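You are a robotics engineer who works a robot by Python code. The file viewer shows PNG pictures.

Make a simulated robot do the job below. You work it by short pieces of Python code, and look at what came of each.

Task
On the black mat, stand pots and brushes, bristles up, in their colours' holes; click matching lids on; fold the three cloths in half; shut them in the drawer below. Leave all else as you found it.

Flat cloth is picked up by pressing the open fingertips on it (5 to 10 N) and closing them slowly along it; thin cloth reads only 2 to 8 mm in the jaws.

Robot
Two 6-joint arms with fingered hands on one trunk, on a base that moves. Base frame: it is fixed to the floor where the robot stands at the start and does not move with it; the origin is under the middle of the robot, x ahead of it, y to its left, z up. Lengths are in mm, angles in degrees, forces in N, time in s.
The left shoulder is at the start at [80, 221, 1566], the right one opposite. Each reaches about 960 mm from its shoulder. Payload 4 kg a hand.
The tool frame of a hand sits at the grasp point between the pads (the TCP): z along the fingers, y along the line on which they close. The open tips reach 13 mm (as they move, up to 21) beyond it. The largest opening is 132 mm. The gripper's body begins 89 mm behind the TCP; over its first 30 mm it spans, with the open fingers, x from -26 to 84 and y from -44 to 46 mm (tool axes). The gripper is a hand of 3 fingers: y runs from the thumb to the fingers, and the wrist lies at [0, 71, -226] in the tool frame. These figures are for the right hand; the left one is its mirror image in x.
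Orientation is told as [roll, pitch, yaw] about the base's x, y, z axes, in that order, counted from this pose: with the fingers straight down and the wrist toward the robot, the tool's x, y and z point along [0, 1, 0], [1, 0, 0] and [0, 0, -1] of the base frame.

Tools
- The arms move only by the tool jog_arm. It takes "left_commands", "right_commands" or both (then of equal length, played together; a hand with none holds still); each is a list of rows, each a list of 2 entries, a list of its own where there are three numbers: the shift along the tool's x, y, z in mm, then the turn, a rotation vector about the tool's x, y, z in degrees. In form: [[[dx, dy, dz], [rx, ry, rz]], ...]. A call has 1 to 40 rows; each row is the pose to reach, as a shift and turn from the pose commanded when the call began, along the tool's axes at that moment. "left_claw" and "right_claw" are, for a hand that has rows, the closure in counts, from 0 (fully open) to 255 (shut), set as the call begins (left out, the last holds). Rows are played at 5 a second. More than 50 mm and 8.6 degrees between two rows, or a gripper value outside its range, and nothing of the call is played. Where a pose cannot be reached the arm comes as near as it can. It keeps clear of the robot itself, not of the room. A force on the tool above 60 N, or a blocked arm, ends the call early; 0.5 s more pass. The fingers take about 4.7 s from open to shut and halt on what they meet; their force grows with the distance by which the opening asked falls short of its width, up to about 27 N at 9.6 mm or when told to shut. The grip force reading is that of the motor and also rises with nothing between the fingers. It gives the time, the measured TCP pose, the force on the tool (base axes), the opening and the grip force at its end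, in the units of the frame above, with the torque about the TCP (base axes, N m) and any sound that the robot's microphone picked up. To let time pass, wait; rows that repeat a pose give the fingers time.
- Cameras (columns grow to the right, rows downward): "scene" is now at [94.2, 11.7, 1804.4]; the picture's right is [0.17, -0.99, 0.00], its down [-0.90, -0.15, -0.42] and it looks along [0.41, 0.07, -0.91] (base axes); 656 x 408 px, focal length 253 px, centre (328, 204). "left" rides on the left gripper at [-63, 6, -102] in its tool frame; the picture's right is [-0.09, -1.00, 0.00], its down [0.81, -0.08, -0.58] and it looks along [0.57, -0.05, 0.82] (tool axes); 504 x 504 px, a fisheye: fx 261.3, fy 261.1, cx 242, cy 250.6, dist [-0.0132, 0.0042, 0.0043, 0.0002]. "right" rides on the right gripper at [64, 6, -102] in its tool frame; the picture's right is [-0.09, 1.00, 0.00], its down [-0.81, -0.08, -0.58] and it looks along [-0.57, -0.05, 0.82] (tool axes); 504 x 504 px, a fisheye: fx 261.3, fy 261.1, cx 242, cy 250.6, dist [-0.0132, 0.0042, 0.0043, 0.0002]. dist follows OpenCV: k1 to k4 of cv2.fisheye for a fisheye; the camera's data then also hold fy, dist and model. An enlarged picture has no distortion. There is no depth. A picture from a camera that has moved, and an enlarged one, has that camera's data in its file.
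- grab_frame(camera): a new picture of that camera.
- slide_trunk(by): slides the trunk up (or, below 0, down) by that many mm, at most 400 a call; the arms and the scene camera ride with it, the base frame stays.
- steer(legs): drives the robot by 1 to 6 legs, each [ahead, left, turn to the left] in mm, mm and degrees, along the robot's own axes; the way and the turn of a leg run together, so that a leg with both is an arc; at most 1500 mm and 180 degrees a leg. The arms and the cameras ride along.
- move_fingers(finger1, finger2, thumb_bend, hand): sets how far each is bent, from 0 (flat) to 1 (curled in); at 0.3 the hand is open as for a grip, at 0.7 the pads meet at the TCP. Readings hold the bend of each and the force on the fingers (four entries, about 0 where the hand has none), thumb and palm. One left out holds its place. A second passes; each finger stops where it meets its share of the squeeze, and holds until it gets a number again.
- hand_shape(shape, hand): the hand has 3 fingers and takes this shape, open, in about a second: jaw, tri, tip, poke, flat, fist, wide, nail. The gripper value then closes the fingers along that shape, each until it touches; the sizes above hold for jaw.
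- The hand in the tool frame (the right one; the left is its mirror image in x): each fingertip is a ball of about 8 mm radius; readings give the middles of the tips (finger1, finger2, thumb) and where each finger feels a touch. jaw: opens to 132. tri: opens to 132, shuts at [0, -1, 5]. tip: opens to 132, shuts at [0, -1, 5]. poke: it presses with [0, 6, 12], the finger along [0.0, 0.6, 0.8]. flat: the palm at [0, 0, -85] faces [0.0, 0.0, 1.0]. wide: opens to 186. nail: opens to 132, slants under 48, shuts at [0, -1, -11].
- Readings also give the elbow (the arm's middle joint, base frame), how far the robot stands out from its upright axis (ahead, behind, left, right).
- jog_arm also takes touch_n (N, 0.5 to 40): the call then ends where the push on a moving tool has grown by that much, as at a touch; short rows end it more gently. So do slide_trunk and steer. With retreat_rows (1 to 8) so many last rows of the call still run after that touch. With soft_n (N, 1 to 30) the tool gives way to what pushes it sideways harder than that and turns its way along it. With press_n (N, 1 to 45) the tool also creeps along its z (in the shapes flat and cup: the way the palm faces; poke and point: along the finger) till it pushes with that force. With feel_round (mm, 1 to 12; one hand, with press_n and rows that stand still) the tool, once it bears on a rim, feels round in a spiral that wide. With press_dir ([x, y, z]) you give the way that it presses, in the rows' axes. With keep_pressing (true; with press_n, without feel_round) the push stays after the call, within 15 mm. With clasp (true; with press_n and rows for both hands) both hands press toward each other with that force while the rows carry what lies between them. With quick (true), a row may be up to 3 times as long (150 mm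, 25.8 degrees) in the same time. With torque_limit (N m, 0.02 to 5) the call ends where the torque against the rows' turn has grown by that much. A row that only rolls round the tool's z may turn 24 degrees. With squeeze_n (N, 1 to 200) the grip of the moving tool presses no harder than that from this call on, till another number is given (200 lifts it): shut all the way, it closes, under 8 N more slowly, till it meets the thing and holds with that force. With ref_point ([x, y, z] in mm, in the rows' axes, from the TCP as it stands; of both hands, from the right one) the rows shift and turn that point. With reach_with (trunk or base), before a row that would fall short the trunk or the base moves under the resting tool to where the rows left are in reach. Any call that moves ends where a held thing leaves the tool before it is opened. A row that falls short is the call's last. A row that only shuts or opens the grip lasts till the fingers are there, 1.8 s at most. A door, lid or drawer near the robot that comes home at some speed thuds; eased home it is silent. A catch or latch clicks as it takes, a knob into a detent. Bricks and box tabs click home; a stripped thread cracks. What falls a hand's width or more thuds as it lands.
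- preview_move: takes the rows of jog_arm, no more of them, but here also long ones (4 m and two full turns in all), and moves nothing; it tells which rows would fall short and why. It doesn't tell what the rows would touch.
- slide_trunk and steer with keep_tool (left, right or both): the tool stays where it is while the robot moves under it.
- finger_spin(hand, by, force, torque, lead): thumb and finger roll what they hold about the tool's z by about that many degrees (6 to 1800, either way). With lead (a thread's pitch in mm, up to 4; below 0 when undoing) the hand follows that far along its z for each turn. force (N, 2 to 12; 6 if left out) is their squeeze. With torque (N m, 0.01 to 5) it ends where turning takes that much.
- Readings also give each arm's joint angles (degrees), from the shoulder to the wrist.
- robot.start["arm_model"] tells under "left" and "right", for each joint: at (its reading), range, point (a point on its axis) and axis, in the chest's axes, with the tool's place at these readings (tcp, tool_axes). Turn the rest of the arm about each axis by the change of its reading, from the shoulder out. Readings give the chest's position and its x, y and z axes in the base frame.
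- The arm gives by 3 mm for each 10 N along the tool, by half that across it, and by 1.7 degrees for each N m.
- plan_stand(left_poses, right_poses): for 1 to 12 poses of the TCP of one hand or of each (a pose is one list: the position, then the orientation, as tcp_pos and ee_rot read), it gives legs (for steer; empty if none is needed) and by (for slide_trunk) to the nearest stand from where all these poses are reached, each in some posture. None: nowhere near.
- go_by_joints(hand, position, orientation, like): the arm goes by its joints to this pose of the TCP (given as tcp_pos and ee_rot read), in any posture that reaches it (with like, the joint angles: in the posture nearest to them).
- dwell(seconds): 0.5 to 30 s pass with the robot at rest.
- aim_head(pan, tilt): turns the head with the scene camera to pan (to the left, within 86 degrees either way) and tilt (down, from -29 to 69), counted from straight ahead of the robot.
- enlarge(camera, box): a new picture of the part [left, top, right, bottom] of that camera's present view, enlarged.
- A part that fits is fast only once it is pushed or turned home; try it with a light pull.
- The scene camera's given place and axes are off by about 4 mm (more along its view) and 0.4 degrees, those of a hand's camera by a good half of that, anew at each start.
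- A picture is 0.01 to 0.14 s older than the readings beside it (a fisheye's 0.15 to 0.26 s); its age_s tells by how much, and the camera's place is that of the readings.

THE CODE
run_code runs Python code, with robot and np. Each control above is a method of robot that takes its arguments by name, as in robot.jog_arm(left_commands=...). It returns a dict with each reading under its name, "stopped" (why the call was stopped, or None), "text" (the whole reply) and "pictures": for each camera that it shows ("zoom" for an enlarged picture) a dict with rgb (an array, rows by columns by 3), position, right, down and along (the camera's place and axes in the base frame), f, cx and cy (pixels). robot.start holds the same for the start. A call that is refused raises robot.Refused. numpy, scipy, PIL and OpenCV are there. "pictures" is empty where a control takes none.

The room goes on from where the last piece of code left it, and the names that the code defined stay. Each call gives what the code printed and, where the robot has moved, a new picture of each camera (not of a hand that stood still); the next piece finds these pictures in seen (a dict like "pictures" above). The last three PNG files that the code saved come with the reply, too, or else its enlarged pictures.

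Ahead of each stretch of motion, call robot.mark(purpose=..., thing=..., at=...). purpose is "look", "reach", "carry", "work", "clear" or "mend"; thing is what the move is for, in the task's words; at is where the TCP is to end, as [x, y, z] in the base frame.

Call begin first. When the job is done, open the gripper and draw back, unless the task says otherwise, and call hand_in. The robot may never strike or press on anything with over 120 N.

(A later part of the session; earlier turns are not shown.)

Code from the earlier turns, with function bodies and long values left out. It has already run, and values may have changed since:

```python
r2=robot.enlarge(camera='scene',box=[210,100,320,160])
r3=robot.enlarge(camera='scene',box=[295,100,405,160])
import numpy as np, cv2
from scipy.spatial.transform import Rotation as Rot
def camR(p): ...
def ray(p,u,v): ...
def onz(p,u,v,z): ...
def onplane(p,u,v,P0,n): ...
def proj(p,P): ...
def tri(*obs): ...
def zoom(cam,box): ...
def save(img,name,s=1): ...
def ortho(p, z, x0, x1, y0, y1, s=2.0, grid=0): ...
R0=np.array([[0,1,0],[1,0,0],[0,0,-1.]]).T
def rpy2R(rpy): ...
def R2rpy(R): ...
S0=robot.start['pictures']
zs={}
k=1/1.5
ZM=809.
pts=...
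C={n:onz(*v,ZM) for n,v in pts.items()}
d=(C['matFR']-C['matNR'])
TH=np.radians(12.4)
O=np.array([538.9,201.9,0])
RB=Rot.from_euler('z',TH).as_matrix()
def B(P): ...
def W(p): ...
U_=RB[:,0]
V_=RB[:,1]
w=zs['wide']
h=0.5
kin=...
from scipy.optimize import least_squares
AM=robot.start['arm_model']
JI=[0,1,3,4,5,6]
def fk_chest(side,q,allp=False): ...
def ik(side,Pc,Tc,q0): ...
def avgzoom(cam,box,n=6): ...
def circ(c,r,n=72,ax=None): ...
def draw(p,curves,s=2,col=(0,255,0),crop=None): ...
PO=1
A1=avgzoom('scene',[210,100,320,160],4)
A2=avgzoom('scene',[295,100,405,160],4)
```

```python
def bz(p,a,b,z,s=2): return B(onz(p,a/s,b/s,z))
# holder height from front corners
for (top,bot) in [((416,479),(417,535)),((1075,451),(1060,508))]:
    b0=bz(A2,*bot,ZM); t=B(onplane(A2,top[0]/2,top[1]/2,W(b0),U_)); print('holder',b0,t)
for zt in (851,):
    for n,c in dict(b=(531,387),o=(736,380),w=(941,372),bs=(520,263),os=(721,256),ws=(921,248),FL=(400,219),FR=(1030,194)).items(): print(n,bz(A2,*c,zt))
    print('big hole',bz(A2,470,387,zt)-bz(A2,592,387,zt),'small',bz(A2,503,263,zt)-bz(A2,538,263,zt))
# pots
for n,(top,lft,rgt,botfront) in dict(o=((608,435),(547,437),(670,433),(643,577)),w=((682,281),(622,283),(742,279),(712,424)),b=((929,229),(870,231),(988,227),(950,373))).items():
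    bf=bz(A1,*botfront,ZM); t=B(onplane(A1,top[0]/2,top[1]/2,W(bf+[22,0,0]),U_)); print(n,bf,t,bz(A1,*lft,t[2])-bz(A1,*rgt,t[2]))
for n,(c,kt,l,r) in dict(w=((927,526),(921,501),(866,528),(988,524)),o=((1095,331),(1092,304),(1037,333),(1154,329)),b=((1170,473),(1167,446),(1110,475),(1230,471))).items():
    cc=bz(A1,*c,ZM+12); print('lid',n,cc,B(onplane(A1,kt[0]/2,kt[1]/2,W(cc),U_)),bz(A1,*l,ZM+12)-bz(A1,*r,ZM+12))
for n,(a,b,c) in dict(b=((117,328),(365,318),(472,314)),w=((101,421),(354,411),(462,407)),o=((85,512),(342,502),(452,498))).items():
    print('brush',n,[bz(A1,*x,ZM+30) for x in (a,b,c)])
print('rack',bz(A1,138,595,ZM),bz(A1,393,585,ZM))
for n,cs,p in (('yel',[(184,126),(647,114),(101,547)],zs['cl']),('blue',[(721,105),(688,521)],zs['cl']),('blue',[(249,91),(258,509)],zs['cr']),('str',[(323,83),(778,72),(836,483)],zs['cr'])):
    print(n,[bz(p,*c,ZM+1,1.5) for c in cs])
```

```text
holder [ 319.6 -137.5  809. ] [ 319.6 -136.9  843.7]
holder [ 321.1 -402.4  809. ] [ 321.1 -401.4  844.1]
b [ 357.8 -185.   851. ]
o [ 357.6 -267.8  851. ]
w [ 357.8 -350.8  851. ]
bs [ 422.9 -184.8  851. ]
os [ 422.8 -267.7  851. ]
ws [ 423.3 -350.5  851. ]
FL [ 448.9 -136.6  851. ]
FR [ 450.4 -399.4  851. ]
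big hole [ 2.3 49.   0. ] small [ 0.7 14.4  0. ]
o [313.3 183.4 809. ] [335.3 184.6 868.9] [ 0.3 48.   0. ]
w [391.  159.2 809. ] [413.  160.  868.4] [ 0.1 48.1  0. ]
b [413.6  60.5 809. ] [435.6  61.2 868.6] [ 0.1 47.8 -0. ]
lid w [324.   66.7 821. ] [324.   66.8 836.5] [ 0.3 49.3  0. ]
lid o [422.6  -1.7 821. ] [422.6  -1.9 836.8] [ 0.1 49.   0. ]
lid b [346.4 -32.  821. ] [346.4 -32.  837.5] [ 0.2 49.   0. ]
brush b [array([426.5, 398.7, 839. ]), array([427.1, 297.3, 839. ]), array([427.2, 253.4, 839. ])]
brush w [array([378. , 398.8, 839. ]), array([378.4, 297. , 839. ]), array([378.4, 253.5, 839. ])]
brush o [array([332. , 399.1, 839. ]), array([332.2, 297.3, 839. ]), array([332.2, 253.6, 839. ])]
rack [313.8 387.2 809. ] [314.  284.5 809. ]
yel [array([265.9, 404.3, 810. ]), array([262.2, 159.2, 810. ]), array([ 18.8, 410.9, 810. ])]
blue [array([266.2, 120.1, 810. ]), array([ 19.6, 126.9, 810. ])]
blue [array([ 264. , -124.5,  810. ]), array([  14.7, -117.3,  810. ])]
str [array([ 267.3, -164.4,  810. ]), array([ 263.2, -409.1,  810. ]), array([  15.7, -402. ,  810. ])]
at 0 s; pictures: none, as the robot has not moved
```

```python
def Rz(a): return Rot.from_euler('z',a,degrees=True).as_matrix()
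def Rx(a): return Rot.from_euler('x',a,degrees=True).as_matrix()
def Ry(a): return Rot.from_euler('y',a,degrees=True).as_matrix()
def Tdown(yaw): return Rz(yaw)@R0      # bench-frame tool axes
def Tpick(lean,back=0): # right hand, fingers toward robot, pointing left by lean, forward by back
    return Ry(-back)@Rx(lean)@Tdown(180)
def Tplace(lean,phi): # brush upright
    return Rz(phi+90)@Rx(-90)@Rx(lean)@Tdown(180)
print(Tpick(30)); print(Tplace(30,0))
def ikb(side,stand,p,T,q0):
    u,v,hd,zc=stand; Rr=Rz(hd)
    Pc=Rr.T@(np.array(p,float)-[u,v,zc]); q,e=ik(side,Pc,Rr.T@T,q0)
    _,_,pts=fk_chest(side,q,True)
    return q,e,Rr@pts[3]+[u,v,zc],Rr@pts[5]+[u,v,zc]
def test(side,stand,L,q0):
    q=q0
    for n,p,T in L:
        q1,e,el,wr=ikb(side,stand,p,T,q)
        print(f'{n:10s} e={e:5.1f} q={q1} el={el} wr={wr}')
        if e<1: q=q1
L=[('home',(100,-150,1000),Tdown(60)),('hover',(337,185,950),Tdown(120))]
for n,p in dict(o=(337,185,855),w=(415,160,855),b=(437,61,855),hb=(364,-186,862),ho=(364,-269,862),hw=(364,-353,862)).items(): L.append(('pot '+n,p,Tdown(120)))
L.append(('mid',(380,100,900),Tdown(150)))
for n,u in dict(o=332,w=378,b=427).items(): L.append(('br '+n,(u,332,839),Tpick(25,10)))
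for n,v in dict(b=-186,o=-269,w=-353).items():
    for phi in (-45,-20,0,): L.append((f'bh {n}{phi}',(430,v,885),Tplace(25,phi)))
q0=robot.start['right_joint angles']
test('right',(-300,50,0,1280),L,q0)
```

```text
[[-0.  -1.   0. ]
 [-0.9  0.   0.5]
 [-0.5  0.  -0.9]]
[[ 0.5 -0.   0.9]
 [-0.  -1.  -0. ]
 [ 0.9 -0.  -0.5]]
home       e=151.1 q=[ -12.7   -7.8    0.   147.   -52.  -115.   -92.5] el=[-235.2 -174.6  903.4] wr=[  10.1 -119.2 1138.2]
hover      e=  0.0 q=[ -38.6   56.6    0.    51.4  -42.3 -109.2  -95.5] el=[  38.2   36.2 1105.7] wr=[ 301.7  246.2 1175.6]
pot o      e=  0.0 q=[-38.6  54.4   0.   39.8 -40.  -98.8 -86.2] el=[  32.7   31.9 1093. ] wr=[ 301.7  246.2 1080.6]
pot w      e= 17.1 q=[-33.   68.3   0.   12.1 -40.2 -81.3 -80.2] el=[  80.9   25.6 1177.5] wr=[ 358.6  206.  1083.9]
pot b      e=  0.0 q=[-25.2  63.8   0.   21.  -40.2 -83.  -90.3] el=[  96.5  -21.4 1149.1] wr=[ 401.7  122.2 1080.6]
pot hb     e=  0.0 q=[  -4.9   31.2    0.    83.4  -35.7  -94.1 -124.4] el=[   3.2 -152.5  979.4] wr=[ 328.6 -124.8 1087.6]
pot ho     e=  0.0 q=[   3.7   31.1    0.    83.6  -32.4  -89.8 -131. ] el=[   2.9 -186.4  978.8] wr=[ 328.6 -207.8 1087.6]
pot hw     e=  0.0 q=[  12.3   32.9    0.    80.5  -28.6  -84.7 -137.1] el=[   7.4 -221.8  986.1] wr=[ 328.6 -291.8 1087.6]
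mid        e=  0.0 q=[ -29.6   44.4    0.    66.3  -33.7  -88.2 -126.3] el=[  29.   -29.  1039.3] wr=[ 318.8  135.3 1125.6]
br o       e=  0.0 q=[ -42.3   38.6    0.    60.4  -21.2  -47.5 -123.7] el=[ -27.5    5.5 1011.3] wr=[ 226.9  236.6 1028.1]
br w       e=  0.0 q=[ -39.5   46.7    0.    45.7  -20.7  -40.4 -123.9] el=[   7.9   18.3 1051.1] wr=[ 272.9  236.6 1028.1]
br b       e=  4.5 q=[ -36.9   63.6    0.    12.1  -29.1  -23.5 -114.5] el=[  59.2   39.9 1148.2] wr=[ 317.1  233.3 1027.8]
bh b-45    e= 66.9 q=[ -12.5   13.     0.    78.2  -81.4  -19.  -172. ] el=[-104.2 -145.5  923.5] wr=[230.5 -71.4 893.5]
bh b-20    e=  0.0 q=[   1.4    9.3    0.    97.6 -145.4   43.1 -108.4] el=[-124.4 -174.1  916.4] wr=[ 213.7 -182.5  980.4]
bh b0      e=  0.0 q=[  10.7   12.3    0.    93.7 -121.6   63.2 -133.3] el=[-107.7 -193.5  922. ] wr=[ 225.5 -256.7  980.4]
bh o-45    e= 25.1 q=[   4.5   10.8    0.    94.7 -164.    34.   -87.3] el=[-115.  -180.2  919.1] wr=[ 223.5 -206.7  974.9]
bh o-20    e=  0.0 q=[  12.1   10.8    0.    95.7 -134.5   49.4 -119.6] el=[-117.4 -194.3  919. ] wr=[ 213.7 -265.5  980.4]
bh o0      e=  0.0 q=[  20.6   15.7    0.    89.  -116.6   70.9 -139.5] el=[ -93.2 -220.2  929.6] wr=[ 225.5 -339.7  980.4]
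bh w-45    e=  2.8 q=[  11.2   13.7    0.    91.7 -164.    35.5  -89.4] el=[ -99.5 -196.   924.9] wr=[ 233.8 -261.8  979.7]
bh w-20    e=  0.0 q=[  22.2   14.6    0.    90.6 -126.2   55.9 -128.8] el=[-101.1 -221.2  926.9] wr=[ 213.7 -349.5  980.4]
bh w0      e=  0.0 q=[  29.4   21.3    0.    80.8 -112.9   77.6 -145.6] el=[ -72.8 -255.9  944.8] wr=[ 225.5 -423.7  980.4]
at 0 s; pictures: none, as the robot has not moved
```

```python
mv = r'''
from scipy.spatial.transform import Slerp
ST={'r':robot.start}
LOG=[]
def upd(r):
    ST['r']=r; LOG.append({k:v for k,v in r.items() if k not in('pictures',)}); return r
def pose(side):   # bench frame
    r=ST['r']; return B(r[side+'_tcp_pos']), RB.T@rpy2R(r[side+'_ee_rot'])
def stand():
    r=ST['r']; c=B(r['chest position']); return (c[0],c[1],r['robot x, y, heading'][2]-np.degrees(TH),c[2])
def dense(p0,T0,wps,blend):
    P=[np.array(p0,float)]+[np.array(w[0],float) for w in wps]; T=[T0]
    for w in wps: T.append(T[-1] if w[1] is None else w[1])
    ps=[];qs=[]
    for i in range(len(P)-1):
        ang=np.degrees(Rot.from_matrix(T[i].T@T[i+1]).magnitude())
        n=max(2,int(max(np.linalg.norm(P[i+1]-P[i]),ang*5)))
        t=np.arange(n)/n
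        ps.append(P[i]+t[:,None]*(P[i+1]-P[i])); qs.append(Slerp([0,1],Rot.from_matrix([T[i],T[i+1]]))(t).as_quat())
    ps=np.vstack(ps+[P[-1][None]]); qs=np.vstack(qs+[Rot.from_matrix(T[-1]).as_quat()[None]])
    for i in range(1,len(qs)):
        if qs[i]@qs[i-1]<0: qs[i]=-qs[i]
    if blend>0:
        X=np.hstack([ps,qs]); N=len(X); Y=X.copy(); cs=np.vstack([np.zeros(7),np.cumsum(X,0)])
        for i in range(N):
            h=min(blend,i,N-1-i); Y[i]=(cs[i+h+1]-cs[i-h])/(2*h+1)
        ps,qs=Y[:,:3],Y[:,3:]/np.linalg.norm(Y[:,3:],axis=1)[:,None]
    return ps,qs
def cost(ps,qs,step,astep):
    d=np.linalg.norm(np.diff(ps,axis=0),axis=1)/step
    R=Rot.from_quat(qs); a=np.degrees((R[:-1].inv()*R[1:]).magnitude())/astep
    return np.r_[0,np.cumsum(np.maximum(np.maximum(d,a),1e-6))]
def profile(L,ease=True):
    n=max(1,int(np.ceil(L)))
    while True:
        w=np.ones(n)
        if ease and n>=3: w[0]=0.55; w[-1]=0.4
        if ease and n>=6: w[-2]=0.75
        if w.sum()>=L: break
        n+=1
    return np.cumsum(w)/w.sum()
def plan(wl=None,wr=None,step=42,astep=7.5,blend=25,ease=True):
    D={}
    for side,w in (('left',wl),('right',wr)):
        if w is None: continue
        ps,qs=dense(*pose(side),w,blend); D[side]=(ps,qs,cost(ps,qs,step,astep))
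    fr=profile(max(d[2][-1] for d in D.values()),ease); out={}
    for side,(ps,qs,c) in D.items():
        s=fr*c[-1]; P=np.stack([np.interp(s,c,ps[:,k]) for k in range(3)],1); Q=np.stack([np.interp(s,c,qs[:,k]) for k in range(4)],1)
        out[side]=[(P[i],Rot.from_quat(Q[i]).as_matrix()) for i in range(len(s))]
    return out
def rows(side,L):
    p0,T0=pose(side)
    return [[[round(float(x),2) for x in T0.T@(np.array(p)-p0)],[round(float(x),3) for x in np.degrees(Rot.from_matrix(T0.T@T).as_rotvec())]] for p,T in L]
def check(pl,every=3,pv=True):
    for side,L in pl.items():
        q=np.array(ST['r'][side+'_joint angles']); print(side,len(L),'rows')
        for i,(p,T) in enumerate(L):
            q1,e,el,wr=ikb(side,stand(),p,T,q); dq=np.abs(q1-q).max(); q=q1
            if i%every==0 or i==len(L)-1 or e>1: print(f' {i:2d} p={p} e={e:4.1f} dq={dq:4.0f} q={q[JI]} el={el} wr={wr}')
    if pv: print(robot.preview_move(**{s+'_commands':rows(s,L) for s,L in pl.items()})['text'])
def show(r=None,sides=('left','right')):
    r=r or ST['r']; print('t',r['time_s'],'stopped',r['stopped'],'stand',np.array(stand()))
    for s in sides:
        p,T=pose(s); print(f" {s}: p={np.array2string(p,precision=1)} rpy={R2rpy(T)} F={np.array(r[s+'_force'])@RB} M={np.array2string(np.array(r[s+'_torque'])@RB,precision=2)} w={r[s+'_gripper_width']} gf={r[s+'_gripper_force']} ff={r[s+'_finger forces']} q={np.array(r[s+'_joint angles'])[JI]}")
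    for l in r['text'].split('\n'):
        if not l.startswith(('left_','right_','time_s','trunk travel','robot x','stands out','chest ','head pan')) or 'touch' in l: print('  |',l)
def run(pl,hold=0,**kw):
    a={s+'_commands':rows(s,L+[L[-1]]*hold) for s,L in pl.items()}
    r=upd(robot.jog_arm(**a,**kw)); show(r,tuple(pl.keys())); return r
def mark(purpose,thing,at): robot.mark(purpose=purpose,thing=thing,at=[round(float(x),1) for x in W(at)])
'''
open('mv.py','w').write(mv); exec(mv)
GOAL=(-297,68,0,1285)
def rel2now(p,T,goal=GOAL):
    s=stand(); Rn=Rz(s[2]-goal[2]); return Rn@(np.array(p,float)-[goal[0],goal[1],goal[3]])+[s[0],s[1],s[3]], Rn@T
pr=rel2now((215,95,965),Tdown(130)); plf=rel2now((20,290,940),Tdown(-140))
print(stand(),pr[0],plf[0])
pl_,Tl_=pose('left'); pr_,Tr_=pose('right')
pl=plan(wl=[(pl_+[-25,10,150],Tdown(-12-65)),plf],wr=[(pr_+[10,10,130],Tdown(-12+60)),pr])
check(pl)
```

```text
(np.float64(-566.2030524382099), np.float64(-81.00588503098848), np.float64(-12.3), np.float64(1565.8)) [ -60.2 -163.7 1245.8] [-209.2   68.4 1220.8]
left 20 rows
  0 p=[-136.9  147.5  811.5] e= 0.0 dq=   4 q=[  13.9    4.9   63.7  -12.  -107.1  -17.7] el=[-373.6  119.3 1196.1] wr=[ -68.6  127.7 1036.9]
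  3 p=[-145.6  151.   863.6] e= 0.0 dq=   8 q=[  10.6   -2.    81.2  -24.6 -111.2  -39.6] el=[-419.   116.7 1190.2] wr=[ -90.3  106.6 1089.1]
  6 p=[-154.3  154.5  915.7] e= 0.0 dq=   8 q=[   7.9   -8.3   96.4  -34.7 -109.1  -62.5] el=[-460.   118.7 1189.7] wr=[-120.3   92.4 1141.2]
  9 p=[-164.8  148.8  976.3] e= 0.0 dq=   7 q=[   4.6  -14.2  111.8  -40.2 -104.8  -84.3] el=[-498.1  124.8 1193.3] wr=[-157.2   78.5 1201.9]
 12 p=[-179.3  122.5 1056.5] e= 0.0 dq=   7 q=[  -2.1  -18.2  128.6  -41.5 -104.4 -104.8] el=[-522.4  137.6 1198.1] wr=[-199.2   54.6 1282.1]
 15 p=[-193.9   96.1 1136.6] e= 0.0 dq=   7 q=[  -8.1  -18.6  143.2  -39.3 -105.7 -125.9] el=[-521.9  146.5 1198.6] wr=[-238.2   40.9 1362.2]
 16 p=[-198.7   87.3 1163.4] e= 2.6 dq=   7 q=[ -10.   -17.   147.   -38.1 -107.5 -133.2] el=[-511.4  145.2 1196.4] wr=[-246.8   36.6 1387.8]
 17 p=[-203.6   78.5 1190.1] e=20.3 dq=   8 q=[ -12.5  -11.7  147.   -38.6 -112.2 -141.6] el=[-479.1  133.8 1191.3] wr=[-236.5   21.5 1408.1]
 18 p=[-207.2   71.9 1210.1] e=32.3 dq=   6 q=[ -14.1   -8.1  147.   -38.6 -115.  -147.7] el=[-457.1  124.2 1189.6] wr=[-230.6   11.5 1423. ]
 19 p=[-209.2   68.4 1220.8] e=39.2 dq=   3 q=[ -15.    -7.   147.   -38.3 -115.  -150.2] el=[-450.7  121.1 1189.4] wr=[-230.1    6.8 1427.5]
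right 20 rows
  0 p=[-161.  -162.3  896.5] e= 5.6 dq=   3 q=[ -30.    15.4   64.7   18.4 -115.    29.2] el=[-408.3 -272.8 1214.6] wr=[ -93.4 -172.3 1119.1]
  1 p=[-159.9 -161.1  911.5] e=21.8 dq=   5 q=[ -31.4   14.6   66.9   14.9 -115.    24. ] el=[-413.8 -271.4 1212.8] wr=[ -99.2 -162.7 1125.5]
  2 p=[-158.7 -160.   926.5] e=36.7 dq=   6 q=[ -32.5   13.2   70.2   11.  -115.    18.1] el=[-422.7 -271.8 1209.7] wr=[-107.8 -155.8 1133.5]
  3 p=[-157.6 -158.8  941.5] e=49.7 dq=   7 q=[ -33.5   11.3   74.4    6.8 -115.    11.3] el=[-434.3 -274.  1205.9] wr=[-118.8 -151.5 1143.3]
  4 p=[-156.4 -157.6  956.4] e=60.7 dq=   8 q=[ -34.3    9.4   78.9    2.2 -115.     3.7] el=[-446.5 -277.2 1202.3] wr=[-130.6 -149.4 1154.6]
  5 p=[-155.3 -156.5  971.4] e=69.4 dq=   8 q=[ -35.     7.6   83.2   -2.7 -115.    -4.7] el=[-457.4 -280.5 1199.4] wr=[-141.3 -148.2 1167.1]
  6 p=[-154.1 -155.3  986.4] e=75.7 dq=   9 q=[ -35.6    6.2   87.2   -7.7 -115.   -13.5] el=[-466.  -283.3 1197.3] wr=[-150.3 -147.2 1180.5]
  7 p=[-153.  -154.2 1001.4] e=79.8 dq=   9 q=[ -36.2    5.2   90.8  -12.8 -115.   -22.7] el=[-472. -285. 1196.] wr=[-157.4 -145.5 1194.8]
  8 p=[-150.8 -153.3 1017.3] e=82.0 dq=   9 q=[ -36.8    4.8   94.   -17.9 -115.   -32. ] el=[-475.  -285.6 1195.5] wr=[-162.1 -143.1 1210.6]
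  9 p=[-143.7 -153.8 1038. ] e=83.4 dq=  10 q=[ -37.1    5.2   96.8  -23.3 -115.   -42.1] el=[-472.2 -284.  1196.1] wr=[-161.4 -140.6 1231.1]
 10 p=[-134.6 -154.9 1060.7] e=82.9 dq=  10 q=[ -37.3    6.5   99.1  -28.7 -115.   -52.5] el=[-465.2 -280.3 1197.7] wr=[-157.6 -136.7 1254. ]
 11 p=[-125.5 -156.  1083.4] e=80.0 dq=  10 q=[ -37.7    8.2  101.   -33.7 -115.   -62.5] el=[-455.6 -275.1 1200.3] wr=[-152.7 -131.  1277.5]
 12 p=[-116.3 -157.1 1106.1] e=75.2 dq=  10 q=[ -38.2   10.3  102.4  -38.3 -115.   -72.2] el=[-443.9 -268.6 1203.9] wr=[-147.1 -124.2 1301.4]
 13 p=[-107.2 -158.1 1128.9] e=68.6 dq=   9 q=[ -38.7   12.7  103.4  -42.3 -115.   -81.5] el=[-430.8 -261.1 1208.6] wr=[-141.1 -117.  1325.8]
 14 p=[ -98.1 -159.2 1151.6] e=60.7 dq=   9 q=[ -39.1   15.3  104.2  -45.4 -115.   -90.4] el=[-416.8 -253.  1214.5] wr=[-134.7 -110.4 1350.6]
 15 p=[ -89.  -160.3 1174.3] e=51.9 dq=   8 q=[ -39.3   18.1  104.8  -47.7 -115.   -98.8] el=[-402.1 -245.  1221.4] wr=[-128.2 -105.1 1375.9]
 16 p=[ -79.8 -161.4 1197. ] e=42.8 dq=   8 q=[ -39.3   20.9  105.3  -49.  -115.  -106.8] el=[-386.9 -237.3 1229.5] wr=[-121.5 -101.7 1401.6]
 17 p=[ -70.7 -162.5 1219.7] e=33.8 dq=   8 q=[ -39.1   23.8  105.7  -49.3 -115.  -114.4] el=[-371.4 -230.3 1238.6] wr=[-114.8 -100.7 1427.7]
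 18 p=[ -63.9 -163.3 1236.7] e=27.4 dq=   5 q=[ -38.7   26.1  105.9  -48.9 -115.  -119.9] el=[-359.7 -225.7 1246.1] wr=[-109.8 -101.4 1447.4]
 19 p=[ -60.2 -163.7 1245.8] e=24.1 dq=   3 q=[ -38.5   27.3  106.   -48.4 -115.  -122.7] el=[-353.4 -223.6 1250.3] wr=[-107.1 -102.4 1458. ]
left hand would fall short: row 17, 18, 19, 20 (row 17: joint 3 at its end (1 is at the shoulder); short by 7.0 mm and 2.0 degrees; no clear posture reaches the last pose from here; it does with the base -100.0 mm ahead and 0.0 to the left; it does with the tool turned by [30.0, -3.0, 0.0] degrees about the base axes; with reach_with the robot looks for a place from which the rows are in reach)
right hand would fall short: row 1, 2, 3, 4, 5, 6, 7, 8, 9, 10, 11, 12, 13, 14, 15, 16, 17, 18, 19, 20 (row 1: joint 5 at its end (1 is at the shoulder); short by 5.0 mm and 2.0 degrees; no clear posture reaches the last pose from here; it does with the base -71.0 mm ahead and 71.0 to the left; it does with the tool turned by [-11.0, -10.0, 0.0] degrees about the base axes; with reach_with the robot looks for a place from which the rows are in reach)
left fingertips at the last pose, as now bent (base frame): [[254.0, 184.0, 1216.0], [270.0, 166.0, 1216.0], [376.0, 271.0, 1218.0]]
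right fingertips at the last pose, as now bent (base frame): [[457.0, 77.0, 1241.0], [475.0, 93.0, 1241.0], [562.0, -29.0, 1243.0]]
at 0 s; pictures: scene
```

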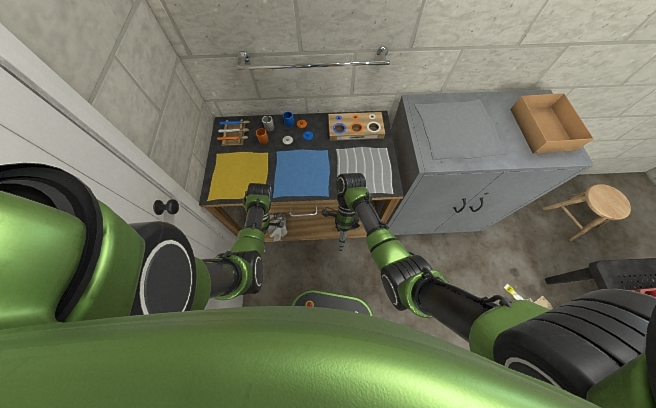

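```python
mv2=r'''
def fkb(side,q,st=None):
    u,v,hd,zc=st or stand(); P,T=fk_chest(side,q); Rr=Rz(hd); return Rr@P+[u,v,zc],Rr@T
def jwps(side,p,T,n=10,qg=None):
    q0=np.array(ST['r'][side+'_joint angles'],float)
    q1,e,el,wr=ikb(side,stand(),p,T,q0 if qg is None else qg); print('goal',side,'e',round(e,1),q1[JI])
    p0,T0=pose(side); pm,Tm=fkb(side,q0); dp=p0-pm; dT=T0@Tm.T; rv=Rot.from_matrix(dT).as_rotvec()
    out=[]
    for t in np.linspace(0,1,n+1)[1:]:
        P,TT=fkb(side,q0+(q1-q0)*t); out.append((P+dp*(1-t),Rot.from_rotvec(rv*(1-t)).as_matrix()@TT))
    return out
def tilt(T,ang,hd=0): # lean the fingers forward (toward heading hd) by ang
    return Rz(hd)@Ry(-ang)@Rz(-hd)@T
'''
open('mv2.py','w').write(mv2); exec(mv2)
pr=rel2now((235,110,960),tilt(Tdown(135),15,30)); plf=rel2now((60,300,925),tilt(Tdown(-140),18,0))
wl=jwps('left',*plf,qg=[0,0,0,130,-30,-90,-130]); wr=jwps('right',*pr,qg=[-38,27,0,100,-40,-100,-120])
pl=plan(wl=wl,wr=wr,step=46,astep=8,blend=5); check(pl,2)
```

```text
goal left e 41.9 [ -17.7  -18.   147.   -42.1  -90.9 -133.1]
goal right e 0.0 [ -38.8   23.9  111.1  -44.6 -108.  -115.8]
left 20 rows
  0 p=[-128.1  140.8  808.6] e= 0.0 dq=   3 q=[  13.5    5.5   62.8  -10.6 -105.4  -17.2] el=[-369.6  119.  1196.8] wr=[ -65.4  125.6 1036. ]
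  2 p=[-103.9  118.5  834.3] e= 0.0 dq=   6 q=[  10.4    3.1   71.5  -13.8 -104.   -29. ] el=[-385.5  115.5 1194. ] wr=[ -65.8  104.7 1067.2]
  4 p=[-87.8  95.7 865.1] e= 0.0 dq=   6 q=[   7.2    0.6   80.2  -17.1 -102.5  -40.9] el=[-401.7  113.7 1191.8] wr=[ -71.2   84.1 1100.7]
  6 p=[-79.5  74.3 900.1] e= 0.0 dq=   6 q=[   3.9   -1.8   89.   -20.4 -101.   -53. ] el=[-418.   113.7 1190.3] wr=[ -81.7   64.2 1136.3]
  8 p=[-78.4  56.1 938.4] e= 0.0 dq=   6 q=[  0.6  -4.3  97.9 -23.7 -99.5 -65.3] el=[-434.3  115.5 1189.5] wr=[ -97.6   46.  1173.8]
 10 p=[-83.6  42.5 979.6] e= 0.0 dq=   6 q=[ -2.7  -6.9 107.  -27.1 -97.9 -77.8] el=[-450.6  119.3 1189.4] wr=[-119.    30.2 1213. ]
 12 p=[ -93.7   34.7 1023.6] e= 0.0 dq=   6 q=[ -6.2  -9.5 116.3 -30.6 -96.3 -90.6] el=[-466.6  125.1 1190.1] wr=[-145.9   17.8 1253.6]
 14 p=[-107.7   33.8 1071. ] e= 0.0 dq=   7 q=[  -9.8  -12.1  125.9  -34.3  -94.6 -103.9] el=[-482.3  133.1 1191.6] wr=[-178.3    9.7 1295.4]
 16 p=[-124.6   40.5 1122.5] e= 0.0 dq=   7 q=[ -13.5  -14.9  135.9  -38.   -92.9 -117.6] el=[-497.4  143.4 1194. ] wr=[-216.     7.3 1337.9]
 18 p=[-141.5   53.3 1171.7] e= 0.0 dq=   5 q=[ -16.9  -17.4  144.9  -41.4  -91.3 -130.2] el=[-510.   154.5 1197. ] wr=[-253.3   10.8 1375.6]
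 19 p=[-145.4   56.7 1183.3] e= 0.0 dq=   3 q=[ -17.7  -18.   147.   -42.1  -90.9 -133.1] el=[-512.7  157.3 1197.8] wr=[-262.2   12.5 1384. ]
right 20 rows
  0 p=[-150.6 -158.8  895.3] e= 0.0 dq=   4 q=[ -29.6   15.6   65.1   18.5 -114.1   28.3] el=[-406.5 -273.2 1215.2] wr=[ -89.9 -174.4 1123.3]
  2 p=[-111.8 -144.   922. ] e= 0.0 dq=   7 q=[ -30.5   16.4   69.5   12.5 -113.6   14.5] el=[-402.8 -269.8 1217.1] wr=[ -81.1 -164.1 1155.5]
  4 p=[ -79.4 -128.8  954.1] e= 0.0 dq=   7 q=[ -31.4   17.2   74.1    6.3 -112.9    0.4] el=[-399.  -266.2 1219.1] wr=[ -75.  -154.1 1189.1]
  6 p=[ -54.5 -115.   990.1] e= 0.0 dq=   7 q=[ -32.3   18.    78.7   -0.  -112.3  -14.1] el=[-395.1 -262.3 1221.2] wr=[ -71.7 -144.6 1224. ]
  8 p=[ -36.8 -104.2 1028.3] e= 0.0 dq=   8 q=[ -33.2   18.8   83.5   -6.6 -111.7  -29. ] el=[-391.2 -258.1 1223.5] wr=[ -71.7 -135.8 1260.1]
 10 p=[ -26.1  -98.3 1067.7] e= 0.0 dq=   8 q=[ -34.2   19.7   88.4  -13.4 -111.1  -44.5] el=[-387.3 -253.6 1226. ] wr=[ -75.  -127.8 1297.1]
 12 p=[ -21.2  -98.8 1107.7] e= 0.0 dq=   8 q=[ -35.3   20.6   93.6  -20.5 -110.5  -60.6] el=[-383.3 -248.8 1228.7] wr=[ -82.  -121.1 1335.1]
 14 p=[ -21.4 -107.2 1148.6] e= 0.0 dq=   9 q=[ -36.3   21.6   99.   -28.  -109.8  -77.5] el=[-379.3 -243.5 1231.7] wr=[ -93.  -115.8 1373.7]
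 16 p=[ -26.3 -124.5 1191.3] e= 0.0 dq=   9 q=[ -37.5   22.7  104.6  -35.8 -109.1  -95.4] el=[-375.2 -237.8 1234.9] wr=[-108.5 -112.4 1412.7]
 18 p=[ -35.1 -147.5 1231.4] e= 0.0 dq=   7 q=[ -38.5   23.7  109.9  -43.1 -108.4 -111.9] el=[-371.6 -232.3 1238. ] wr=[-126.1 -111.3 1446.6]
 19 p=[ -37.5 -153.3 1240.8] e= 0.0 dq=   4 q=[ -38.8   23.9  111.1  -44.6 -108.  -115.8] el=[-370.9 -231.1 1238.7] wr=[-130.7 -111.4 1454. ]
left hand would fall short: row 20 (row 20: joint 3 at its end (1 is at the shoulder); short by 3.0 mm and 1.0 degrees; no clear posture reaches the last pose from here; it does with the base 0.0 mm ahead and 100.0 to the left; it does with the tool turned by [10.0, -11.0, 1.0] degrees about the base axes; with reach_with the robot looks for a place from which the rows are in reach)
left fingertips at the last pose, as now bent (base frame): [[325.0, 185.0, 1160.0], [341.0, 167.0, 1162.0], [437.0, 275.0, 1198.0]]
right fingertips at the last pose, as now bent (base frame): [[475.0, 88.0, 1229.0], [491.0, 105.0, 1235.0], [587.0, -10.0, 1243.0]]
at 0 s; pictures: scene
```

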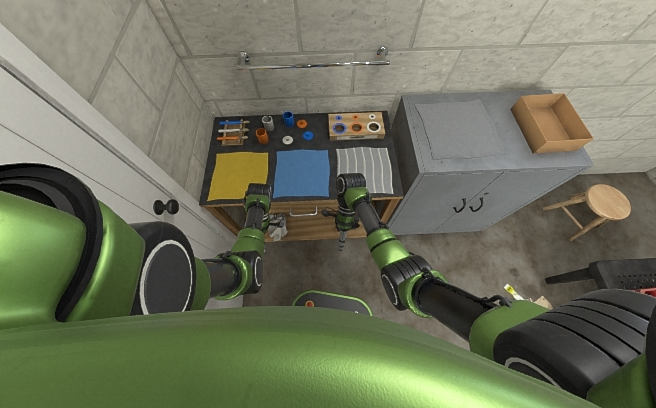

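```python
pr=rel2now((235,100,960),tilt(Tdown(135),15,30)); plf=rel2now((130,320,915),tilt(Tdown(-140),20,0))
wl=jwps('left',*plf,qg=[0,0,0,130,-30,-90,-130]); wr=jwps('right',*pr,qg=[-38,27,0,100,-40,-100,-120])
n=len(wl); wl=[(p+np.array([-45,10,10])*np.sin(np.pi*((i+1)/n)**0.7),T) for i,(p,T) in enumerate(wl)]
pl=plan(wl=wl,wr=wr,step=46,astep=8,blend=5); check(pl,2)
```

```text
goal left e 0.0 [  -3.4  -15.2  145.9  -27.5  -80.3 -139.9]
goal right e 0.0 [ -37.8   23.1  112.3  -44.2 -107.9 -116.7]
left 21 rows
  0 p=[-133.6  142.8  810.2] e= 0.0 dq=   4 q=[  14.2    4.2   64.8  -10.4 -105.7  -17.7] el=[-378.1  119.6 1195.2] wr=[ -72.1  129.7 1038. ]
  2 p=[-125.6  127.1  841. ] e= 0.0 dq=   7 q=[  13.2   -1.7   78.3  -12.6 -104.3  -31.2] el=[-416.6  117.9 1190.4] wr=[ -92.4  123.2 1075.1]
  4 p=[-113.5  109.1  875.2] e= 0.0 dq=   6 q=[  11.7   -5.2   88.3  -14.3 -101.8  -43.9] el=[-440.   117.4 1189.4] wr=[-104.8  113.9 1111.4]
  6 p=[-103.7   91.5  912.3] e= 0.0 dq=   6 q=[  9.9  -7.9  97.1 -15.8 -99.1 -56.3] el=[-457.2  118.  1189.6] wr=[-115.9  103.7 1148.1]
  8 p=[-96.9  76.2 951.4] e= 0.0 dq=   6 q=[  7.9  -9.8 105.2 -17.4 -96.3 -68.6] el=[-470.2  119.4 1190.2] wr=[-127.1   93.2 1185.2]
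 10 p=[-92.8  64.3 991.5] e= 0.0 dq=   6 q=[  5.9 -11.3 112.8 -19.  -93.5 -80.9] el=[-479.9  121.5 1191.1] wr=[-139.4   83.  1222.5]
 12 p=[ -90.9   57.  1032.6] e= 0.0 dq=   6 q=[  3.7 -12.5 120.1 -20.8 -90.7 -93.2] el=[-487.2  124.  1191.9] wr=[-153.7   73.6 1259.9]
 14 p=[ -90.5   54.9 1074.9] e= 0.0 dq=   6 q=[   1.6  -13.4  127.3  -22.7  -87.8 -105.8] el=[-492.8  126.7 1192.6] wr=[-170.6   65.8 1297. ]
 16 p=[ -91.3   58.3 1119.3] e= 0.0 dq=   6 q=[  -0.5  -14.2  134.5  -24.7  -85.  -118.7] el=[-497.2  129.6 1193.3] wr=[-190.8   60.  1333.7]
 18 p=[ -93.4   67.2 1167. ] e= 0.0 dq=   7 q=[  -2.4  -14.8  141.7  -26.7  -82.1 -132. ] el=[-501.   132.5 1193.9] wr=[-214.9   57.  1369.6]
 20 p=[ -95.3   74.2 1195.8] e= 0.0 dq=   3 q=[  -3.4  -15.2  145.9  -27.5  -80.3 -139.9] el=[-503.1  134.2 1194.3] wr=[-230.1   57.1 1389.2]
right 21 rows
  0 p=[-151.1 -159.1  895. ] e= 0.0 dq=   4 q=[ -29.6   15.6   65.1   18.6 -114.1   28.4] el=[-406.6 -273.3 1215.2] wr=[ -90.1 -174.8 1122.9]
  2 p=[-113.8 -145.5  920.1] e= 0.0 dq=   7 q=[ -30.3   16.2   69.4   13.  -113.5   15.3] el=[-403.3 -270.5 1216.8] wr=[ -81.7 -165.9 1153.4]
  4 p=[ -82.3 -131.6  950.3] e= 0.0 dq=   7 q=[ -31.    16.9   73.7    7.2 -112.9    1.8] el=[-400.  -267.4 1218.5] wr=[ -75.6 -157.4 1185.3]
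  6 p=[ -57.8 -118.8  984.4] e= 0.0 dq=   7 q=[ -31.8   17.6   78.3    1.2 -112.3  -11.9] el=[-396.7 -264.1 1220.3] wr=[ -72.3 -149.1 1218.4]
  8 p=[ -40.  -108.7 1020.6] e= 0.0 dq=   7 q=[ -32.6   18.3   82.9   -5.  -111.8  -26.1] el=[-393.3 -260.6 1222.2] wr=[ -71.9 -141.4 1252.6]
 10 p=[ -28.5 -102.8 1057.9] e= 0.0 dq=   7 q=[ -33.5   19.1   87.7  -11.3 -111.2  -40.7] el=[-389.9 -256.9 1224.3] wr=[ -74.5 -134.7 1287.6]
 12 p=[ -22.4 -102.2 1095.7] e= 0.0 dq=   8 q=[ -34.3   19.9   92.6  -17.9 -110.5  -55.9] el=[-386.4 -252.9 1226.5] wr=[ -80.3 -129.  1323.4]
 14 p=[ -21.3 -108.5 1133.9] e= 0.0 dq=   8 q=[ -35.2   20.7   97.8  -24.8 -109.9  -71.8] el=[-382.8 -248.6 1229. ] wr=[ -89.6 -124.6 1359.7]
 16 p=[ -24.6 -123.  1173.4] e= 0.0 dq=   8 q=[ -36.2   21.6  103.2  -32.  -109.2  -88.5] el=[-379.1 -244.  1231.6] wr=[-102.9 -121.7 1396.5]
 18 p=[ -32.8 -146.4 1215.4] e= 0.0 dq=   9 q=[ -37.2   22.6  108.9  -39.8 -108.6 -106.1] el=[-375.3 -238.9 1234.6] wr=[-120.6 -120.7 1433.5]
 20 p=[ -39.6 -163.1 1240.8] e= 0.0 dq=   4 q=[ -37.8   23.1  112.3  -44.2 -107.9 -116.7] el=[-373.4 -235.9 1236.3] wr=[-132.8 -121.2 1454. ]
every row is in reach
left fingertips at the last pose, as now bent (base frame): [[370.0, 214.0, 1170.0], [385.0, 196.0, 1175.0], [484.0, 301.0, 1213.0]]
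right fingertips at the last pose, as now bent (base frame): [[475.0, 78.0, 1229.0], [491.0, 95.0, 1235.0], [587.0, -20.0, 1243.0]]
at 0 s; pictures: scene
```

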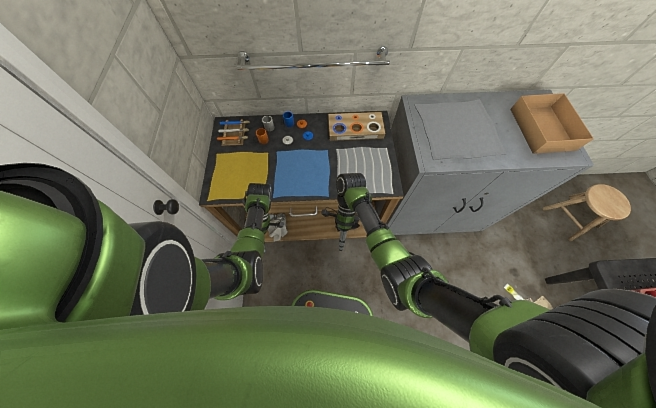

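```python
mark('reach','orange pot',pr[0])
r=run(pl,left_claw=150,right_claw=110)
print(r['stands out'],r['right_fingertips'],r['left_fingertips'])
```

```text
t 5.4 stopped None stand [-567.   -80.8  -12.3 1565.8]
 left: p=[ -96.9   73.7 1196.3] rpy=[  13.1   15.2 -150.7] F=[ 0.7  1.2 -1.2] M=[-0.15  0.   -0.09] w=53.8 gf=0.1 ff=[0.0, 0.0, 0.0, 0.0, 0.0, 0.1] q=[  -3.8  -15.6  146.6  -27.9  -80.6 -139.8]
 right: p=[ -41.3 -163.7 1240.9] rpy=[-14.5   4.  122.3] F=[ 0.2 -0.5 -0.1] M=[0.07 0.04 0.  ] w=74.6 gf=0.0 ff=[0.1, 0.1, 0.0, 0.1, 0.0, 0.0] q=[ -38.    22.8  113.2  -44.4 -108.1 -117. ]
  | left joints allow a turn about the tool's z of: [0.0, -50.0]
  | right joints allow a turn about the tool's z of: [10.0, -60.0]
[580.0, 290.0, 320.0, 320.0] [[11.9, 44.3, 4.7], [-12.0, 45.0, 4.8], [0.1, -46.9, 4.3]] [[-12.3, 35.3, 4.5], [11.9, 35.7, 5.3], [-0.2, -36.0, 3.9]]
at 5 s; pictures: scene, right, left
```

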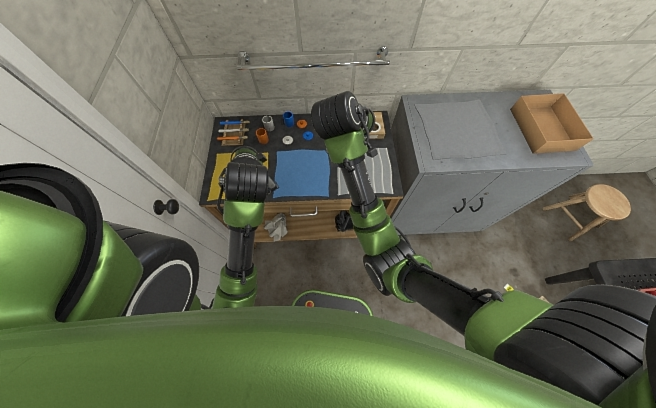

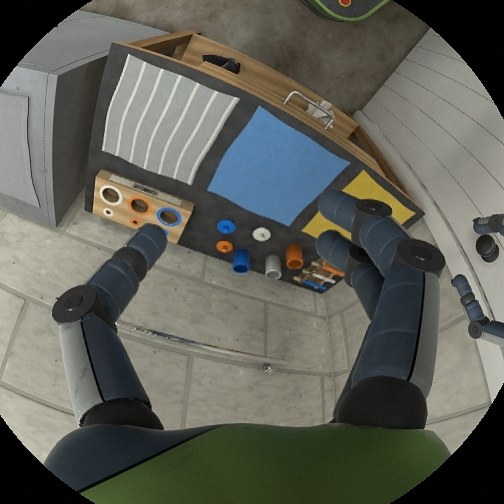

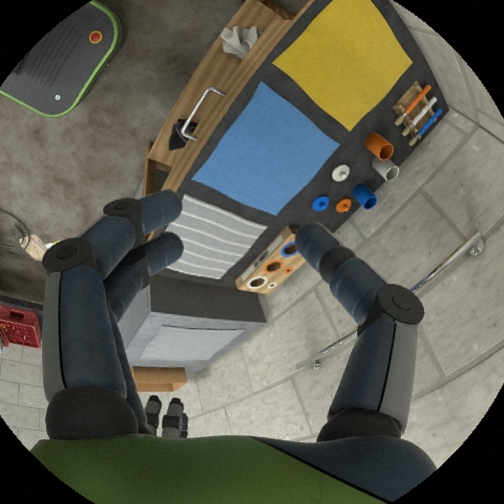

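```python
cal=r'''
CAL={c:np.zeros(6) for c in ('scene','left','right')}
def fix(p,cam,cal=None):
    c=(cal or CAL)[cam]; q=dict(p); R=camR(p.get('raw',p)); pos=np.array(p.get('raw',p)['position'],float)
    Rb=p['Rbase']     # axes of the unzoomed camera
    dR=Rb@Rot.from_rotvec(np.radians(c[3:])).as_matrix()@Rb.T
    R2=dR@R; q['raw']={k:v for k,v in p.get('raw',p).items() if k!='rgb'}
    q['position']=pos+Rb@c[:3]; q['right'],q['down'],q['along']=R2.T; q['cam']=cam
    return q
def frame(cam):
    p=robot.grab_frame(camera=cam)['pictures'][cam]; p['Rbase']=camR(p); return fix(p,cam)
def zoomat(cam,Pb,half,full=None,n=1):
    full=full or frame(cam); c=proj(full,W(Pb)); H,Wd=full['rgb'].shape[:2]
    hw=half; hh=half*H/Wd
    x0=int(np.clip(c[0]-hw,0,Wd-2*hw)); y0=int(np.clip(c[1]-hh,0,H-2*hh))
    box=[x0,y0,int(x0+2*hw),int(y0+2*hh)]
    p=avgzoom(cam,box,n); p['Rbase']=full['Rbase']; return fix(p,cam)
def patch(p,Pb,half,s=3.,e1=(1,0,0),e2=(0,1,0)):
    n=int(2*half*s); g=half-(np.arange(n)+.5)/s; A,Bb=np.meshgrid(g,g,indexing='ij')
    P=W(np.array(Pb,float)+A[...,None]*np.array(e1)+Bb[...,None]*np.array(e2)); uv=(proj(p,P)-0.5).astype(np.float32)
    return cv2.remap(np.ascontiguousarray(p['rgb']),uv[...,0],uv[...,1],cv2.INTER_CUBIC)
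def borth(p,z,u0,u1,v0,v1,s=2.,grid=0):
    us=u1-(np.arange(int((u1-u0)*s))+.5)/s; vs=v1-(np.arange(int((v1-v0)*s))+.5)/s
    A,Bb=np.meshgrid(us,vs,indexing='ij'); uv=(proj(p,W(np.stack([A,Bb,np.full_like(A,z)],-1)))-0.5).astype(np.float32)
    im=cv2.remap(np.ascontiguousarray(p['rgb']),uv[...,0],uv[...,1],cv2.INTER_CUBIC)
    if grid:
        ov=im.copy()
        for x in np.arange(np.ceil(u0/grid)*grid,u1,grid): r=int((u1-x)*s); cv2.line(ov,(0,r),(im.shape[1],r),(0,255,0),1)
        for y in np.arange(np.ceil(v0/grid)*grid,v1,grid): c=int((v1-y)*s); cv2.line(ov,(c,0),(c,im.shape[0]),(0,255,0),1)
        im=cv2.addWeighted(im,0.72,ov,0.28,0)
        for x in np.arange(np.ceil(u0/grid)*grid,u1,grid): cv2.putText(im,str(int(x)),(2,int((u1-x)*s)-2),0,0.4,(255,255,0),1)
        for y in np.arange(np.ceil(v0/grid)*grid,v1,grid): cv2.putText(im,str(int(y)),(int((v1-y)*s)+2,12),0,0.4,(255,255,0),1)
    return im
def grad(im):
    g=cv2.GaussianBlur(im.astype(np.float32),(0,0),1.5)
    m=np.sqrt((cv2.Sobel(g,cv2.CV_32F,1,0)**2+cv2.Sobel(g,cv2.CV_32F,0,1)**2).sum(2)); return np.sqrt(m+4)
def match(ref,p,Pb,half=16,search=14,s=3.):
    a=grad(patch(ref,Pb,half,s)); b=grad(patch(p,Pb,half+search,s))
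    R=cv2.matchTemplate(b,a,cv2.TM_CCOEFF_NORMED); i,j=np.unravel_index(R.argmax(),R.shape); sc=R[i,j]
    if 0<i<R.shape[0]-1 and 0<j<R.shape[1]-1:
        di=0.5*(R[i-1,j]-R[i+1,j])/(R[i-1,j]-2*sc+R[i+1,j]); dj=0.5*(R[i,j-1]-R[i,j+1])/(R[i,j-1]-2*sc+R[i,j+1])
    else: return None,0
    d=np.array([search-(i+di)/s,search-(j+dj)/s,0]); return d,float(sc)
def drawb(p,curves,s=2,col=(0,255,0),crop=None):
    im=cv2.resize(np.ascontiguousarray(p['rgb']),None,fx=s,fy=s,interpolation=cv2.INTER_CUBIC)
    for c in curves:
        uv=proj(p,W(np.atleast_2d(c)))*s-0.5
        if len(uv)==1: cv2.drawMarker(im,tuple(int(round(x)) for x in uv[0]),col,cv2.MARKER_CROSS,10,1)
        else: cv2.polylines(im,[np.round(uv*16).astype(np.int32)],False,col,1,cv2.LINE_AA,4)
    if crop is not None: im=im[int(crop[1]*s):int(crop[3]*s),int(crop[0]*s):int(crop[2]*s)]
    return im
'''
open('cal.py','w').write(cal); exec(cal)
Rs0=camR(S0['scene'])
for p in (A1,A2,zs['cl'],zs['cr'],zs['dr']): p['Rbase']=Rs0; p['cam']='scene'
for n_ in ('R','R2'): zs[n_]['Rbase']=camR(S0['right']); zs[n_]['cam']='right'
for n_ in ('L','Y'): zs[n_]['Rbase']=camR(S0['left']); zs[n_]['cam']='left'
FE={'yFL':((265.9,404.3,810),zs['cl']),'yFR':((262.2,159.2,810),zs['cl']),'yNL':((18.8,410.9,810),zs['cl']),
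'bFL':((266.2,120.1,810),zs['cl']),'bNL':((19.6,126.9,810),zs['cl']),'bFR':((264,-124.5,810),zs['cr']),'bNR':((14.7,-117.3,810),zs['cr']),
'sFL':((267.3,-164.4,810),zs['cr']),'sFR':((263.2,-409.1,810),zs['cr']),'sNR':((15.7,-402,810),zs['cr'])}
for n_,c in dict(bs=(520,263),os=(721,256),ws=(921,248),bb=(531,387),ob=(736,380),wb=(941,372)).items(): FE[n_]=(tuple(bz(A2,*c,844)),A2)
OBS=[]  # (name, picture, uv)
def strip(p): return {k:v for k,v in p.items() if k!='rgb'}
for n_,(P,ref) in FE.items(): OBS.append((n_,strip(ref),proj(ref,W(P))))
def collect(cams,names,half=42,thr=0.75,search=14):
    tiles=[]
    for cam in cams:
        F=frame(cam)
        for n_ in names:
            P,ref=FE[n_]; uv=proj(F,W(P)); H,Wd=F['rgb'].shape[:2]
            if not(10<uv[0]<Wd-10 and 10<uv[1]<H-10): continue
            p=zoomat(cam,P,half if cam!='scene' else 55,F)
            hf=36 if n_ in('bb','ob','wb') else 20
            d,sc=match(ref,p,P,hf,search)
            if d is None: continue
            print(cam,n_,d[:2],round(sc,2),'' if sc>thr else 'x')
            if sc>thr: OBS.append((n_,strip(p),proj(p,W(np.array(P)+d))))
collect(('left','right'),FE.keys())
save(np.hstack([patch(zs['cl'],FE['yFR'][0],40),patch(A2,FE['bb'][0],40)]),'a.png')
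```

```text
left yFL [6.2 8.3] 0.95 
left yFR [3.6 6.7] 0.95 
left bFL [3.3 6.2] 0.95 
left bNL [ 4.9 -7.9] 0.5 x
left bFR [1.8 5. ] 0.94 
left bNR [1.1 6.1] 0.95 
left sFL [0.8 5. ] 0.94 
left sFR [-0.8  5.4] 0.95 
left sNR [-11.4  13.3] 0.14 x
left bs [ 0.2 -4.6] 0.2 x
left os [-0.  5.] 0.95 
left ws [-0.2  4.8] 0.94 
left bb [0.7 4.8] 0.68 x
left ob [0.4 4.9] 0.89 
left wb [-0.5  5. ] 0.91 
right yFL [-7.3 13.2] 0.32 x
right yFR [11.   4.9] 0.96 
right yNL [10.1  8.9] 0.9 
right bFL [10.4  4.5] 0.96 
right bNL [ 10.7 -10. ] 0.49 x
right bFR [8.4 2.9] 0.96 
right bNR [7.3 3.3] 0.92 
right sFL [7.8 2.6] 0.97 
right sFR [5.6 2.1] 0.97 
right sNR [5.7 3.2] 0.91 
right bs [8.7 2. ] 0.22 x
right os [8.  1.2] 0.78 
right ws [7.2 1.1] 0.96 
right bb [8.5 1.6] 0.92 
right ob [7.7 1.5] 0.88 
right wb [6.8 1.4] 0.92
at 5 s; pictures: a.png
```

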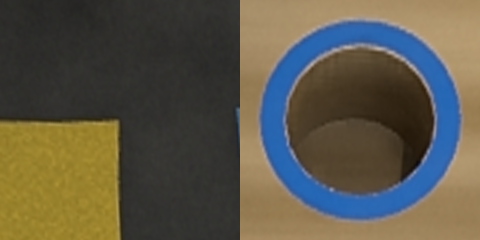

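```python
mark('reach','orange pot',(235,100,1241))
r=upd(robot.steer(legs=[[252,177,12.3]])); show(r); print(r['stands out'])
```

```text
t 8.3 stopped None stand [-303.4   65.1    0.4 1565.8]
 left: p=[ 121.3  319.3 1197.2] rpy=[  13.1   15.3 -137.9] F=[-0.3  1.1 -0.9] M=[-0.13 -0.09 -0.08] w=53.8 gf=0.1 ff=[0.0, 0.0, 0.1, 0.0, 0.1, 0.1] q=[  -3.9  -15.5  146.7  -27.9  -80.7 -139.8]
 right: p=[ 227.4  100.2 1241.4] rpy=[-14.6   4.  135. ] F=[ 0.5 -0.   0. ] M=[-0.    0.09 -0.02] w=74.6 gf=0.1 ff=[0.1, 0.0, 0.0, 0.0, 0.0, 0.1] q=[ -38.    22.8  113.3  -44.5 -108.1 -117. ]
[580.0, 290.0, 320.0, 320.0]
at 8 s; pictures: scene, right, left
```

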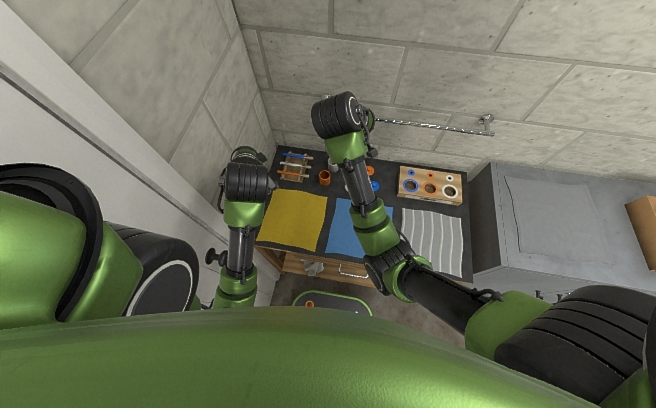

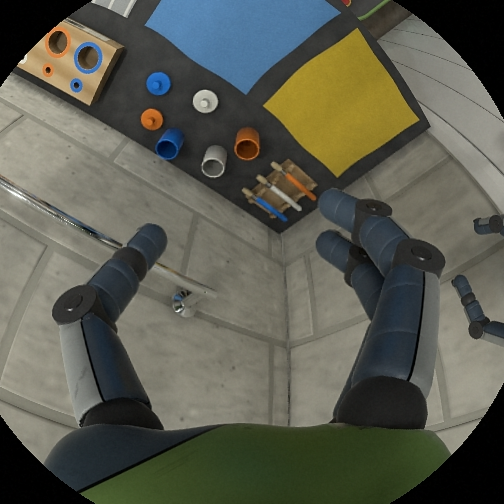

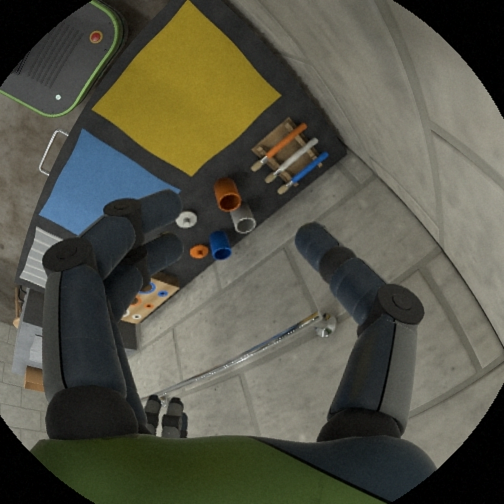

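```python
collect(('scene','left','right'),FE.keys(),thr=0.8)
def bundle(verbose=True):
    names=list(FE.keys()); cams=['scene','left','right']
    def unpack(x): return {c:x[6*i:6*i+6] for i,c in enumerate(cams)},{n:x[18+3*i:21+3*i] for i,n in enumerate(names)}
    def res(x):
        cal,P=unpack(x); out=[]
        for n,p,uv in OBS:
            q=fix(p,p['cam'],cal); o,d=ray(q,*uv); X=W(P[n])-o; dist=np.linalg.norm(X)
            out.append(np.cross(X,d)/(0.35+dist*0.0005))
        for c in cams:
            k=1 if c=='scene' else 0.6
            out.append(cal[c][:3]/(3*k)); out.append(cal[c][3:]/(0.3*k))
        return np.concatenate(out)
    x0=np.concatenate([CAL[c] for c in cams]+[np.array(PT.get(n,FE[n][0]),float) for n in names])
    s=least_squares(res,x0,loss='soft_l1'); cal,P=unpack(s.x)
    for c in cams: CAL[c]=cal[c]; print(c,np.array2string(cal[c],precision=2))
    rr=np.linalg.norm(s.fun[:3*len(OBS)].reshape(-1,3),axis=1); print('rms',np.sqrt(np.mean(rr**2)),'max',rr.max(),len(OBS))
    for n in names:
        PT[n]=P[n]
        if verbose: print(n,P[n])
PT={}
bundle()
V2={c:frame(c) for c in ('scene','left','right')}
print('rail mount',B(tri((V2['left'],325,325),(V2['right'],183,303))[0]))
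print('rail end',B(tri((V2['left'],326,315),(V2['right'],216,295))[0]))
```

```text
scene yFL [  7.6 -13.3] 0.27 x
scene yFR [7.2 3.3] 0.97 
scene yNL [6.8 3.7] 0.78 x
scene bFL [7.1 3.2] 0.96 
scene bNL [  9.  -11.9] 0.5 x
scene bFR [6.7 2.5] 0.96 
scene bNR [-7.9 -4.8] 0.09 x
scene sFL [6.7 2.3] 0.97 
scene sFR [6.6 1.8] 0.97 
scene sNR [6.6 1.9] 0.87 
scene bs [7.4 2.4] 0.98 
scene os [7.4 2.2] 0.97 
scene ws [7.3 1.9] 0.98 
scene bb [7.2 2.4] 0.95 
scene ob [7.2 2.2] 0.91 
scene wb [7.1 1.9] 0.94 
left yFL [ 8.6 10.5] 0.94 
left yFR [6.7 8.8] 0.94 
left bFL [6.5 8.3] 0.7 x
left bNL [ 6.9 -5.9] 0.51 x
left bFR [ 9.7 -2.6] 0.3 x
left bNR [4.3 7.7] 0.74 x
left sFL [ 3.9 13.1] 0.3 x
left sNR [1.6 7. ] 0.75 x
left bs [4.9 6. ] 0.95 
left os [3.8 6.3] 0.94 
left ws [3.3 6. ] 0.94 
left bb [4.9 6.3] 0.57 x
left ob [3.9 6.5] 0.41 x
left wb [3.  6.1] 0.29 x
right yFL [13.6 11.9] 0.96 
right yFR [12.4  8.6] 0.96 
right yNL [11.9 11.7] 0.81 
right bFL [12.1  8.2] 0.96 
right bFR [10.1  6.7] 0.93 
right sFL [9.8 6.6] 0.95 
right bs [11.2  5.8] 0.96 
right os [10.4  5.7] 0.96 
right ws [9.6 5.8] 0.95 
right bb [10.6  6. ] 0.93 
right ob [10.   6.1] 0.89 
right wb [9.2 6.1] 0.9 
scene [ 0.38 -0.08 -9.27  0.1  -0.28  0.22]
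left [ 0.75 -0.6   1.08  0.04  0.25  0.02]
right [ 0.48 -0.88 -0.9   0.09  0.13 -0.07]
rms 0.20693751052965143 max 0.6036324121408313 69
yFL [277.3 417.4 806.8]
yFR [273.6 168.4 804.3]
yNL [ 26.5 425.  805. ]
bFL [277.5 128.6 804.1]
bNL [ 23.  134.2 810.9]
bFR [ 273.7 -120.1  804.3]
bNR [  21.3 -112.8  802.9]
sFL [ 277.  -160.8  803.7]
sFR [ 272.6 -409.2  802.4]
sNR [  22.4 -402.6  799.7]
bs [ 442.4 -182.5  838. ]
os [ 442.2 -267.6  837.2]
ws [ 442.2 -352.1  837.2]
bb [ 376.1 -182.9  837.4]
ob [ 375.4 -267.4  837.3]
wb [ 375.2 -352.3  837.1]
rail mount [ 516.2  208.4 1124.2]
rail end [ 457.8  235.1 1124.7]
at 8 s; pictures: 108_zoom.png, 109_zoom.png, 110_zoom.png
```

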